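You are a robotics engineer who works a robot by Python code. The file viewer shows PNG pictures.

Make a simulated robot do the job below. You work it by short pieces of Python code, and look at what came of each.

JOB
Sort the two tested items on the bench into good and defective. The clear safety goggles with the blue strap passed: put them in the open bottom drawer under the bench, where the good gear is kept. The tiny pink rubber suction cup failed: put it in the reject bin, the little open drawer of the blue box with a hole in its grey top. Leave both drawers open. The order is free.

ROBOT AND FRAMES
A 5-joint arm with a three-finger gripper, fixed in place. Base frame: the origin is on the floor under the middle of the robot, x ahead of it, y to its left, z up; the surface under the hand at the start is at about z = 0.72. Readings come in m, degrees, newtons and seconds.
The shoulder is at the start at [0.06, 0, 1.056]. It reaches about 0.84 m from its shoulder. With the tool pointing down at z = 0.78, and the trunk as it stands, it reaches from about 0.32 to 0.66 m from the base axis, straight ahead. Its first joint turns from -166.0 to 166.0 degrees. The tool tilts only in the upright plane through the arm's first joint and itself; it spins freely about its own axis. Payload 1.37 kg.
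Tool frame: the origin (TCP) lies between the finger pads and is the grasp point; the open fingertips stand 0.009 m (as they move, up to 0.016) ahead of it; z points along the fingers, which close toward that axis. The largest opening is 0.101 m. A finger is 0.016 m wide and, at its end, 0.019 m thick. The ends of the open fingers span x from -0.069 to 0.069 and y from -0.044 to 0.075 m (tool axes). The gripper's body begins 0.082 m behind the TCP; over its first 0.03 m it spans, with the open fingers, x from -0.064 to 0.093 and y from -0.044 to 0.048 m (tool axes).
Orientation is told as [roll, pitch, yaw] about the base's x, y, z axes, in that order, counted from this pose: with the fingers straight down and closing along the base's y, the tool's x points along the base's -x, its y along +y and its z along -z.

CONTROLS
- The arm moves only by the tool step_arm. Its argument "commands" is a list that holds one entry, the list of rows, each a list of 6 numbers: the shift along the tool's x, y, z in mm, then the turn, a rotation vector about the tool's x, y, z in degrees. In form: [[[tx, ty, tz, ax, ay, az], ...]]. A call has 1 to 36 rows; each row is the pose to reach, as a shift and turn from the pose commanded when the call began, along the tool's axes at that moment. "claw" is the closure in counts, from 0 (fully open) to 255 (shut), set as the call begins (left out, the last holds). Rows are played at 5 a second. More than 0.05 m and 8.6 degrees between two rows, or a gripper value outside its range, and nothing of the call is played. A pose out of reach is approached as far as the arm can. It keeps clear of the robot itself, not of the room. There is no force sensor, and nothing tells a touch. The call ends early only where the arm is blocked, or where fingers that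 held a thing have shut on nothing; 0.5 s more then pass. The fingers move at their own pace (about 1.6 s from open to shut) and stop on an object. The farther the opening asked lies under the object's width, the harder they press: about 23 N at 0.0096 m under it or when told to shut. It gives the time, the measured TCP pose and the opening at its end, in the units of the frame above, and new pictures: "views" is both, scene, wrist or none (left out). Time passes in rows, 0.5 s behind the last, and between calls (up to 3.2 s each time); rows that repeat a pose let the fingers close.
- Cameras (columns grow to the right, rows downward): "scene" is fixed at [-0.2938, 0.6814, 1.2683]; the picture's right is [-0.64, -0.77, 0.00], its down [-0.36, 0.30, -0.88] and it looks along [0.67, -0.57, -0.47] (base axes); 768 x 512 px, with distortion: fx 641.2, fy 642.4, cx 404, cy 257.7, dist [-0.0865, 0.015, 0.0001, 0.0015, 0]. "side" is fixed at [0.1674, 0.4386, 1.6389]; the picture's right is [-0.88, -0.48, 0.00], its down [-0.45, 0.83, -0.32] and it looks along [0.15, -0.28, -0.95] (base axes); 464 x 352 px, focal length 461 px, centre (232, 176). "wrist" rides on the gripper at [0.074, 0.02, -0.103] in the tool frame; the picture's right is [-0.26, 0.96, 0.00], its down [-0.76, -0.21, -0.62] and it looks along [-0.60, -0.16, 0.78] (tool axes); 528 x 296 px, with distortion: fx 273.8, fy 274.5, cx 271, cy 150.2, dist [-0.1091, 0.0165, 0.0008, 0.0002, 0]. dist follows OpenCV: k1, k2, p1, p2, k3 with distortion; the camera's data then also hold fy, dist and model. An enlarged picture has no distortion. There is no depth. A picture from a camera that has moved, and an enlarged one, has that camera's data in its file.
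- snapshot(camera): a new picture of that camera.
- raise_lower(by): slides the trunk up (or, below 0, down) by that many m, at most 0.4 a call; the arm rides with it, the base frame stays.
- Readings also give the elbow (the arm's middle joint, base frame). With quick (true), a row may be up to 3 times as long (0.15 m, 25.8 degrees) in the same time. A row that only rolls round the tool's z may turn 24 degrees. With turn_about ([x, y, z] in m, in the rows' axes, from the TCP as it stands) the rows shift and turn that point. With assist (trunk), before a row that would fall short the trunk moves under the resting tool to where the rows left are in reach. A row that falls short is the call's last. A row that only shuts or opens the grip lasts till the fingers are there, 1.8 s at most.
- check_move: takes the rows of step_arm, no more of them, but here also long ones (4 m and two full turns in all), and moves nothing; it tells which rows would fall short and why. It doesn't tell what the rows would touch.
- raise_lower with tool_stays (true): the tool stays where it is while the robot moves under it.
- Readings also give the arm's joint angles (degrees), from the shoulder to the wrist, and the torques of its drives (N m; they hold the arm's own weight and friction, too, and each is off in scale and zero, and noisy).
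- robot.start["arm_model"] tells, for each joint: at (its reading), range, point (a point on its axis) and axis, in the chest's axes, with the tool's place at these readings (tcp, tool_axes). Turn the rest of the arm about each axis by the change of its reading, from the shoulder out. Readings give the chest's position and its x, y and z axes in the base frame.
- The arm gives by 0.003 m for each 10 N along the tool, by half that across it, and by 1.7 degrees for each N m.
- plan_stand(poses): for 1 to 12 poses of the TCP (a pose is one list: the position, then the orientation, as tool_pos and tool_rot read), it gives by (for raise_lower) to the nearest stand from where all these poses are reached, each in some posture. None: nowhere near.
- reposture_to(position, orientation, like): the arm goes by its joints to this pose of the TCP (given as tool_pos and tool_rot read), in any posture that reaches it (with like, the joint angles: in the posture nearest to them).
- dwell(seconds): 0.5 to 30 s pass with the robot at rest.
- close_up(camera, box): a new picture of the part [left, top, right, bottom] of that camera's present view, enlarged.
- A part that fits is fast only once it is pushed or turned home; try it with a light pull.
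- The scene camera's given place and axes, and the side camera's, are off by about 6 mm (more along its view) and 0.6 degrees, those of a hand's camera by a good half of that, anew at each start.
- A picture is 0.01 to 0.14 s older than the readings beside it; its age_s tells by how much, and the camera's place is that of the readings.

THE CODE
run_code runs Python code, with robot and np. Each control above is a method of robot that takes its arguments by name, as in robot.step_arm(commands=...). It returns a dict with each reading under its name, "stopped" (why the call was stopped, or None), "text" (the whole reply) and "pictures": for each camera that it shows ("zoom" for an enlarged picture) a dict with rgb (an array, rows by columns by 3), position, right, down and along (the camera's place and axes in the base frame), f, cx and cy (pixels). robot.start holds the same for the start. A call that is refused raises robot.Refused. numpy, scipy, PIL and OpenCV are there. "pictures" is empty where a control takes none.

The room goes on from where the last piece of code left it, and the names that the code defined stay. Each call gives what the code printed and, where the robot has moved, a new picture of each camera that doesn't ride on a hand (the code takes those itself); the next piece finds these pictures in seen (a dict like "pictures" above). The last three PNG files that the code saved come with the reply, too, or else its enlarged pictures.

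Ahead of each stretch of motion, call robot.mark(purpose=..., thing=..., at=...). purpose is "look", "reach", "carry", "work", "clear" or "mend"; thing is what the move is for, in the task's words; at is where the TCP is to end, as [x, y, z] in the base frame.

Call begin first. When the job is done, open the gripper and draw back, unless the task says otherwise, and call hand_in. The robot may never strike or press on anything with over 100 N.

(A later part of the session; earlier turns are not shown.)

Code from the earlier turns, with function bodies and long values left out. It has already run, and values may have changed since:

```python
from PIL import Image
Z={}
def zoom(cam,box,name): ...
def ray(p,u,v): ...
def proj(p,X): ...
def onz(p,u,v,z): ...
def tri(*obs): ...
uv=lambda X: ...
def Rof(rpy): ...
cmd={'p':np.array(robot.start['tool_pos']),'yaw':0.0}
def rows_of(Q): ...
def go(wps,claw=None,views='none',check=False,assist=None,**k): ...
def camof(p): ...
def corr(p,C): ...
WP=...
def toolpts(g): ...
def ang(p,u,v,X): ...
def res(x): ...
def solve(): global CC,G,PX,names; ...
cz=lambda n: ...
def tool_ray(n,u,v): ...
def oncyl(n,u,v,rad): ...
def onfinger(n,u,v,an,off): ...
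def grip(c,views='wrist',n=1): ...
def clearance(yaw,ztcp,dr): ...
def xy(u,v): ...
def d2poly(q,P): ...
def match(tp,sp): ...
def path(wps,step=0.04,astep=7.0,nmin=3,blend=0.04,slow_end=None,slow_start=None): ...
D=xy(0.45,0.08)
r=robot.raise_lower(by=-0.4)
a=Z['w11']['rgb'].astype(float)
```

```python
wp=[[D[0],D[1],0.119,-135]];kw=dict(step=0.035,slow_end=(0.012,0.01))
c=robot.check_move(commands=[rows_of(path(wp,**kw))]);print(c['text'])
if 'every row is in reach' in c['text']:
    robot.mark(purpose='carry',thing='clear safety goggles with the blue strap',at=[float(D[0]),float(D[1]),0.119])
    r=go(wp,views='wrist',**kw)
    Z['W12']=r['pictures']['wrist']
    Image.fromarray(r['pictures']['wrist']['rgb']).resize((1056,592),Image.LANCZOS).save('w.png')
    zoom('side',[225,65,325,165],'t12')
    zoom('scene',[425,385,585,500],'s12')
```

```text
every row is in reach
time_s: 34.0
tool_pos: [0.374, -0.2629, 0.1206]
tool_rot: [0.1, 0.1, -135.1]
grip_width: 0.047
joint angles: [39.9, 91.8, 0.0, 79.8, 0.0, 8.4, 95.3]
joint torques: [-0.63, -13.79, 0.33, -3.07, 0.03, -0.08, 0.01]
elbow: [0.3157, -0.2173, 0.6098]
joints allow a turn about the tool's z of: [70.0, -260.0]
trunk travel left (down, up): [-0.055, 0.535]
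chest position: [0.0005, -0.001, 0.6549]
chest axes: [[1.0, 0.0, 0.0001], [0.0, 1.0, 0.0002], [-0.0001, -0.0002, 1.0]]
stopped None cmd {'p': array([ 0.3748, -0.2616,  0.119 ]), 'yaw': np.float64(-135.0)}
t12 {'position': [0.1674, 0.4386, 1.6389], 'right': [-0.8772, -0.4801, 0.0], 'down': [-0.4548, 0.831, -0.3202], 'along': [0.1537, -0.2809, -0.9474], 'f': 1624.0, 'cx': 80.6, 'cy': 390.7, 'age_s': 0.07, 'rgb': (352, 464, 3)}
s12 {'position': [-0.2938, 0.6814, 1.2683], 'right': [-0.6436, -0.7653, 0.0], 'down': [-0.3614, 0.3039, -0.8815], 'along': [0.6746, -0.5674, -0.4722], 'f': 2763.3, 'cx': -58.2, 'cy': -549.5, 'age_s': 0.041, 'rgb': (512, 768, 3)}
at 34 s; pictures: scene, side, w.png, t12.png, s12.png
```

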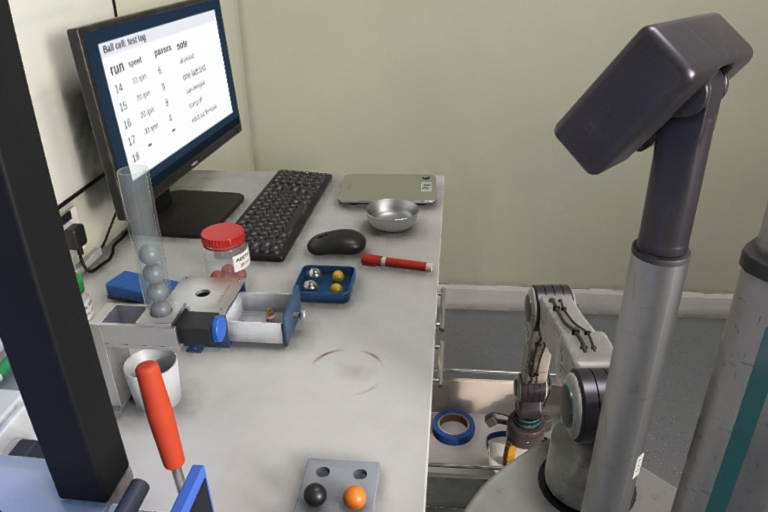

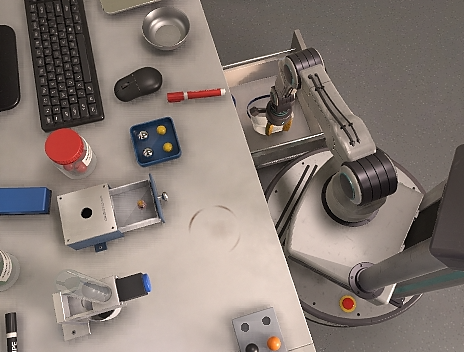

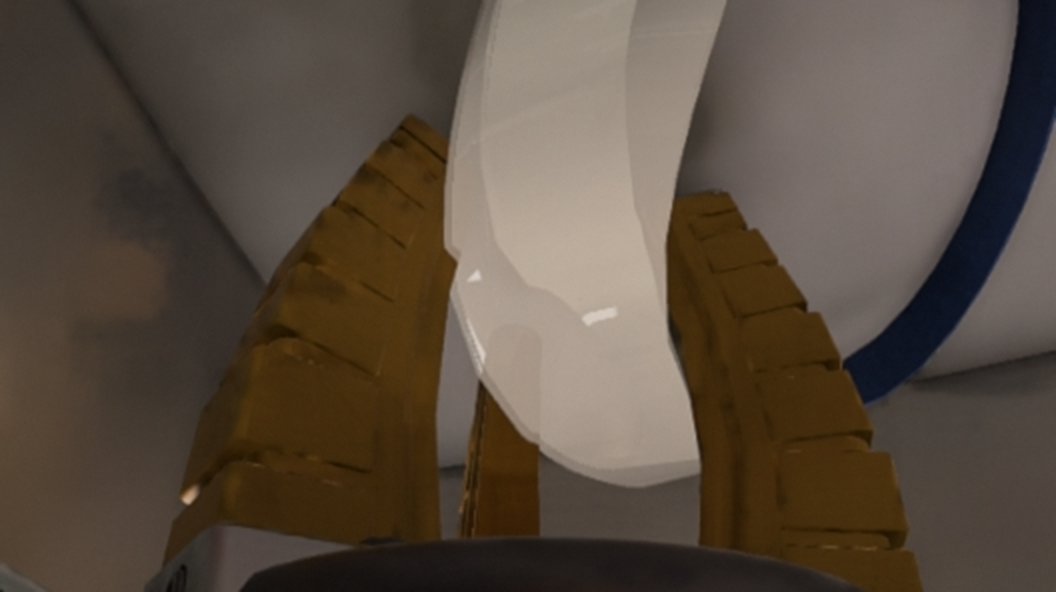

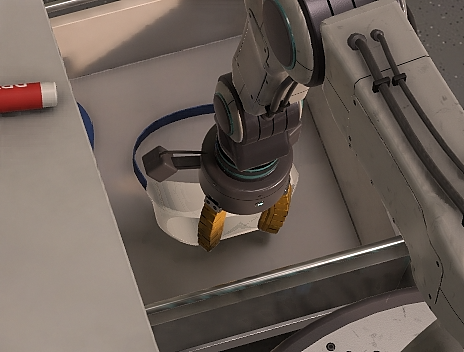

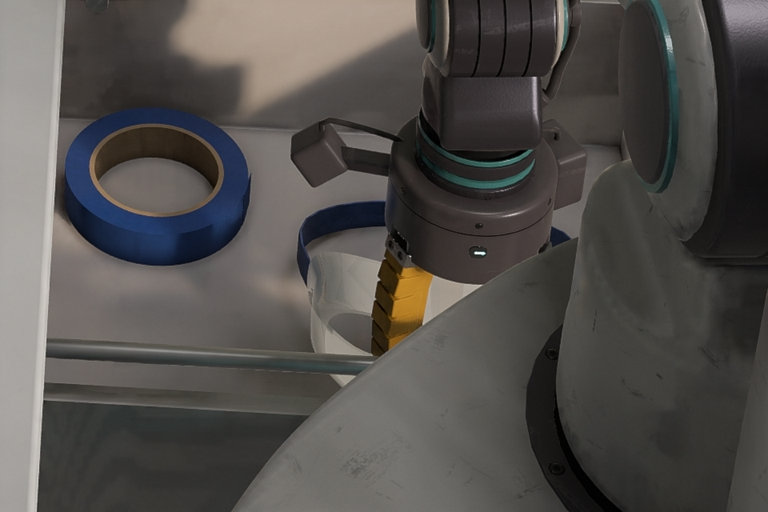

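```python
print(Z['W12']['position'],Z['W8']['position'])
for z in (0.062,0.066,0.07,0.074,0.078):
    print(z,'v W11',uv(onz(cz('W11'),390,125.7,z))[1],'W12',uv(onz(cz('W12'),457,190,z))[1],uv(onz(cz('W12'),527,176.5,z))[1],uv(onz(cz('W12'),226,233.5,z))[1],'| u W11',uv(onz(cz('W11'),178,82,z))[0],'W12',uv(onz(cz('W12'),131,141,z))[0],uv(onz(cz('W12'),35,0,z))[0])
```

```text
[ 0.4404 -0.2255  0.2231] [0.2012 0.3315 0.868 ]
0.062 v W11 -0.0545 W12 -0.0585 -0.061 -0.0602 | u W11 0.3406 W12 0.3368 0.3358
0.066 v W11 -0.0514 W12 -0.0532 -0.0557 -0.0549 | u W11 0.3426 W12 0.3402 0.3392
0.07 v W11 -0.0483 W12 -0.048 -0.0503 -0.0496 | u W11 0.3445 W12 0.3435 0.3425
0.074 v W11 -0.0453 W12 -0.0427 -0.045 -0.0443 | u W11 0.3464 W12 0.3468 0.3459
0.078 v W11 -0.0422 W12 -0.0375 -0.0397 -0.039 | u W11 0.3483 W12 0.3502 0.3493
at 34 s; pictures: none, as the robot has not moved
```

```python
robot.mark(purpose='clear',thing='clear safety goggles with the blue strap',at=[float(D[0]),float(D[1]),0.40])
r=grip(0)
Image.fromarray(r['pictures']['wrist']['rgb']).resize((1056,592),Image.LANCZOS).save('w.png')
print(robot.check_move(commands=[rows_of(path([[D[0],D[1],0.40,-135]]))])['text'])
```

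```text
time_s: 35.3
tool_pos: [0.3741, -0.2629, 0.1204]
tool_rot: [0.1, 0.1, -135.1]
grip_width: 0.0988
joint angles: [39.9, 91.8, 0.0, 79.7, 0.0, 8.4, 95.3]
joint torques: [-0.37, -13.76, 0.55, -2.62, 0.03, -0.15, -0.06]
elbow: [0.3157, -0.2173, 0.6098]
joints allow a turn about the tool's z of: [70.0, -260.0]
trunk travel left (down, up): [-0.055, 0.535]
chest position: [0.0005, -0.001, 0.6549]
chest axes: [[1.0, 0.0, 0.0], [0.0, 1.0, 0.0002], [0.0, -0.0002, 1.0]]
every row is in reach
at 35 s; pictures: scene, side, w.png
```

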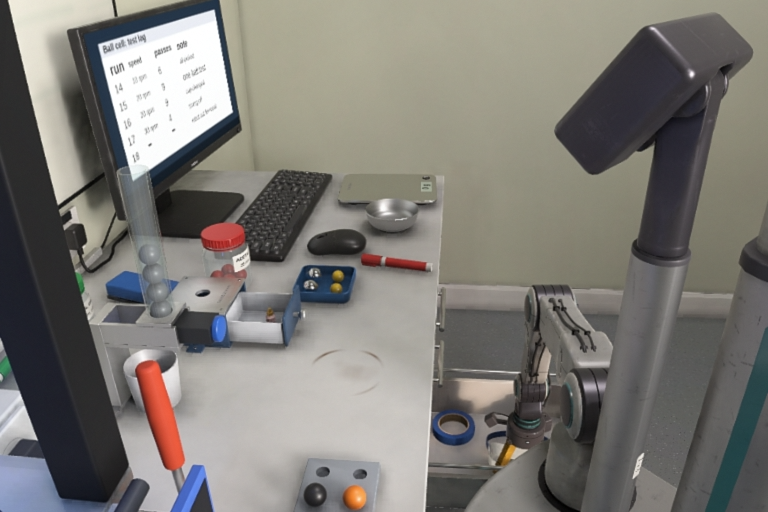

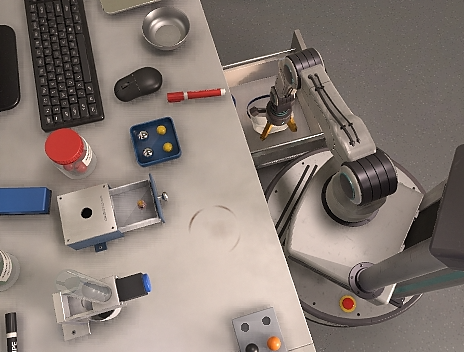

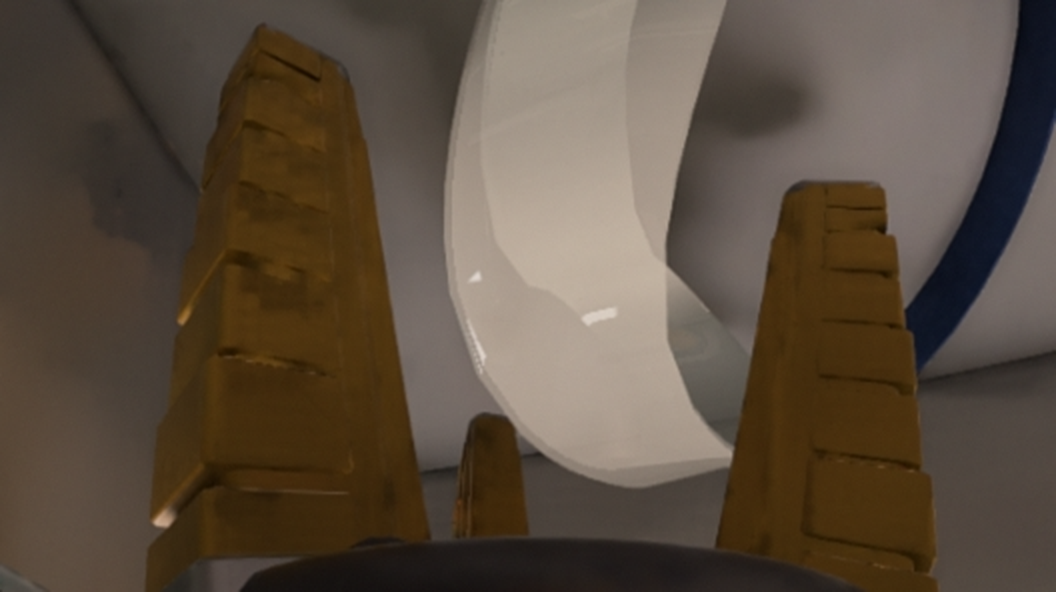

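```python
robot.mark(purpose='clear',thing='clear safety goggles with the blue strap',at=[float(D[0]),float(D[1]),0.40])
r=go([[D[0],D[1],0.40,-135]],step=0.045,slow_start=(0.02,0.025))
zoom('side',[210,20,360,180],'t13')
zoom('side',[50,160,190,265],'t14')
zoom('scene',[410,330,650,512],'s13')
```

```text
time_s: 37.7
tool_pos: [0.3745, -0.2615, 0.4026]
tool_rot: [0.1, 0.1, -135.1]
grip_width: 0.0988
joint angles: [39.8, 46.5, 0.0, 109.4, 0.0, 24.1, 95.4]
joint torques: [-0.14, -12.47, 0.01, -4.96, 0.01, -0.02, -0.01]
elbow: [0.2662, -0.1718, 0.8643]
joints allow a turn about the tool's z of: [70.0, -260.0]
trunk travel left (down, up): [-0.055, 0.535]
chest position: [0.0004, -0.001, 0.6549]
chest axes: [[1.0, 0.0, 0.0001], [0.0, 1.0, 0.0001], [-0.0001, -0.0001, 1.0]]
stopped None cmd {'p': array([ 0.3748, -0.2616,  0.4   ]), 'yaw': np.float64(-135.0)}
t13 {'position': [0.1674, 0.4386, 1.6389], 'right': [-0.8772, -0.4801, 0.0], 'down': [-0.4548, 0.831, -0.3202], 'along': [0.1537, -0.2809, -0.9474], 'f': 1015.0, 'cx': 115.4, 'cy': 343.2, 'age_s': 0.097, 'rgb': (352, 464, 3)}
t14 {'position': [0.1674, 0.4386, 1.6389], 'right': [-0.8772, -0.4801, 0.0], 'down': [-0.4548, 0.831, -0.3202], 'along': [0.1537, -0.2809, -0.9474], 'f': 1529.1, 'cx': 603.2, 'cy': 55.0, 'age_s': 0.097, 'rgb': (352, 464, 3)}
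s13 {'position': [-0.2938, 0.6814, 1.2683], 'right': [-0.6436, -0.7653, 0.0], 'down': [-0.3614, 0.3039, -0.8815], 'along': [0.6746, -0.5674, -0.4722], 'f': 1745.4, 'cx': 33.0, 'cy': -196.7, 'age_s': 0.068, 'rgb': (512, 768, 3)}
at 38 s; pictures: scene, side, t13.png, t14.png, s13.png
```

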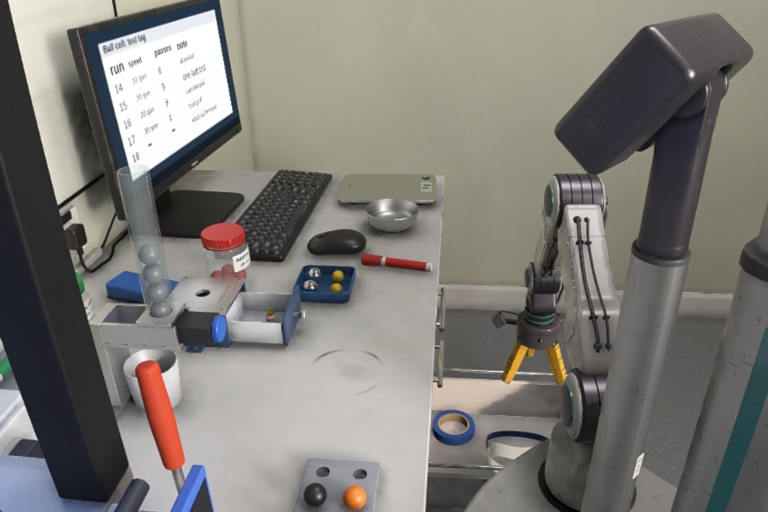

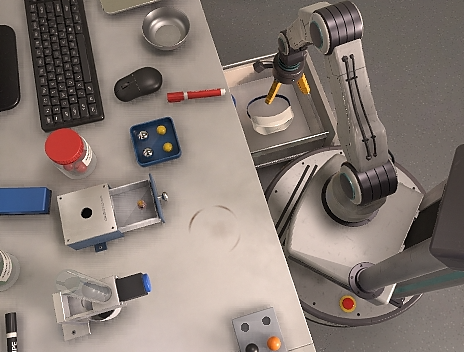

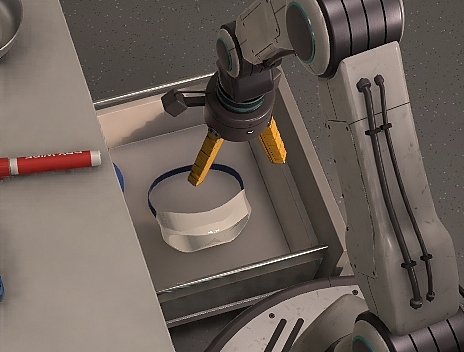

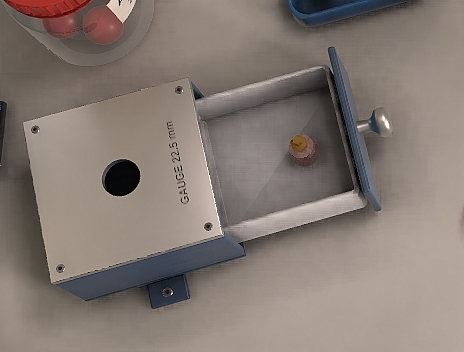

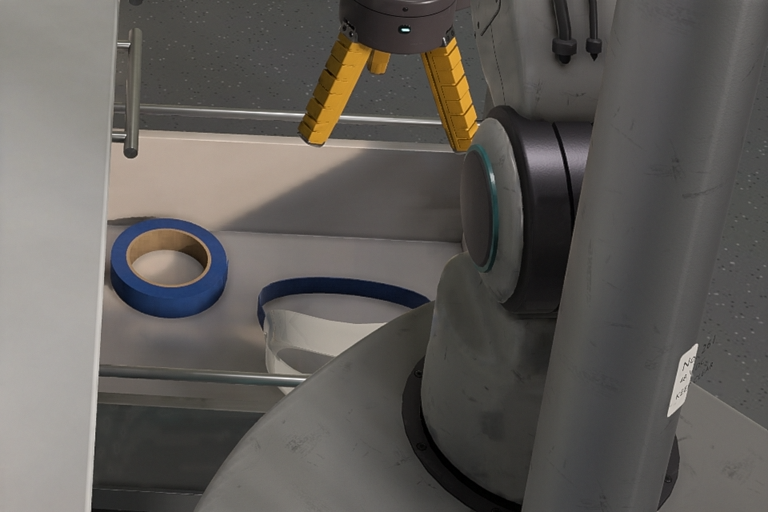

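Request:
hand_in()

```text
Handed in.
```

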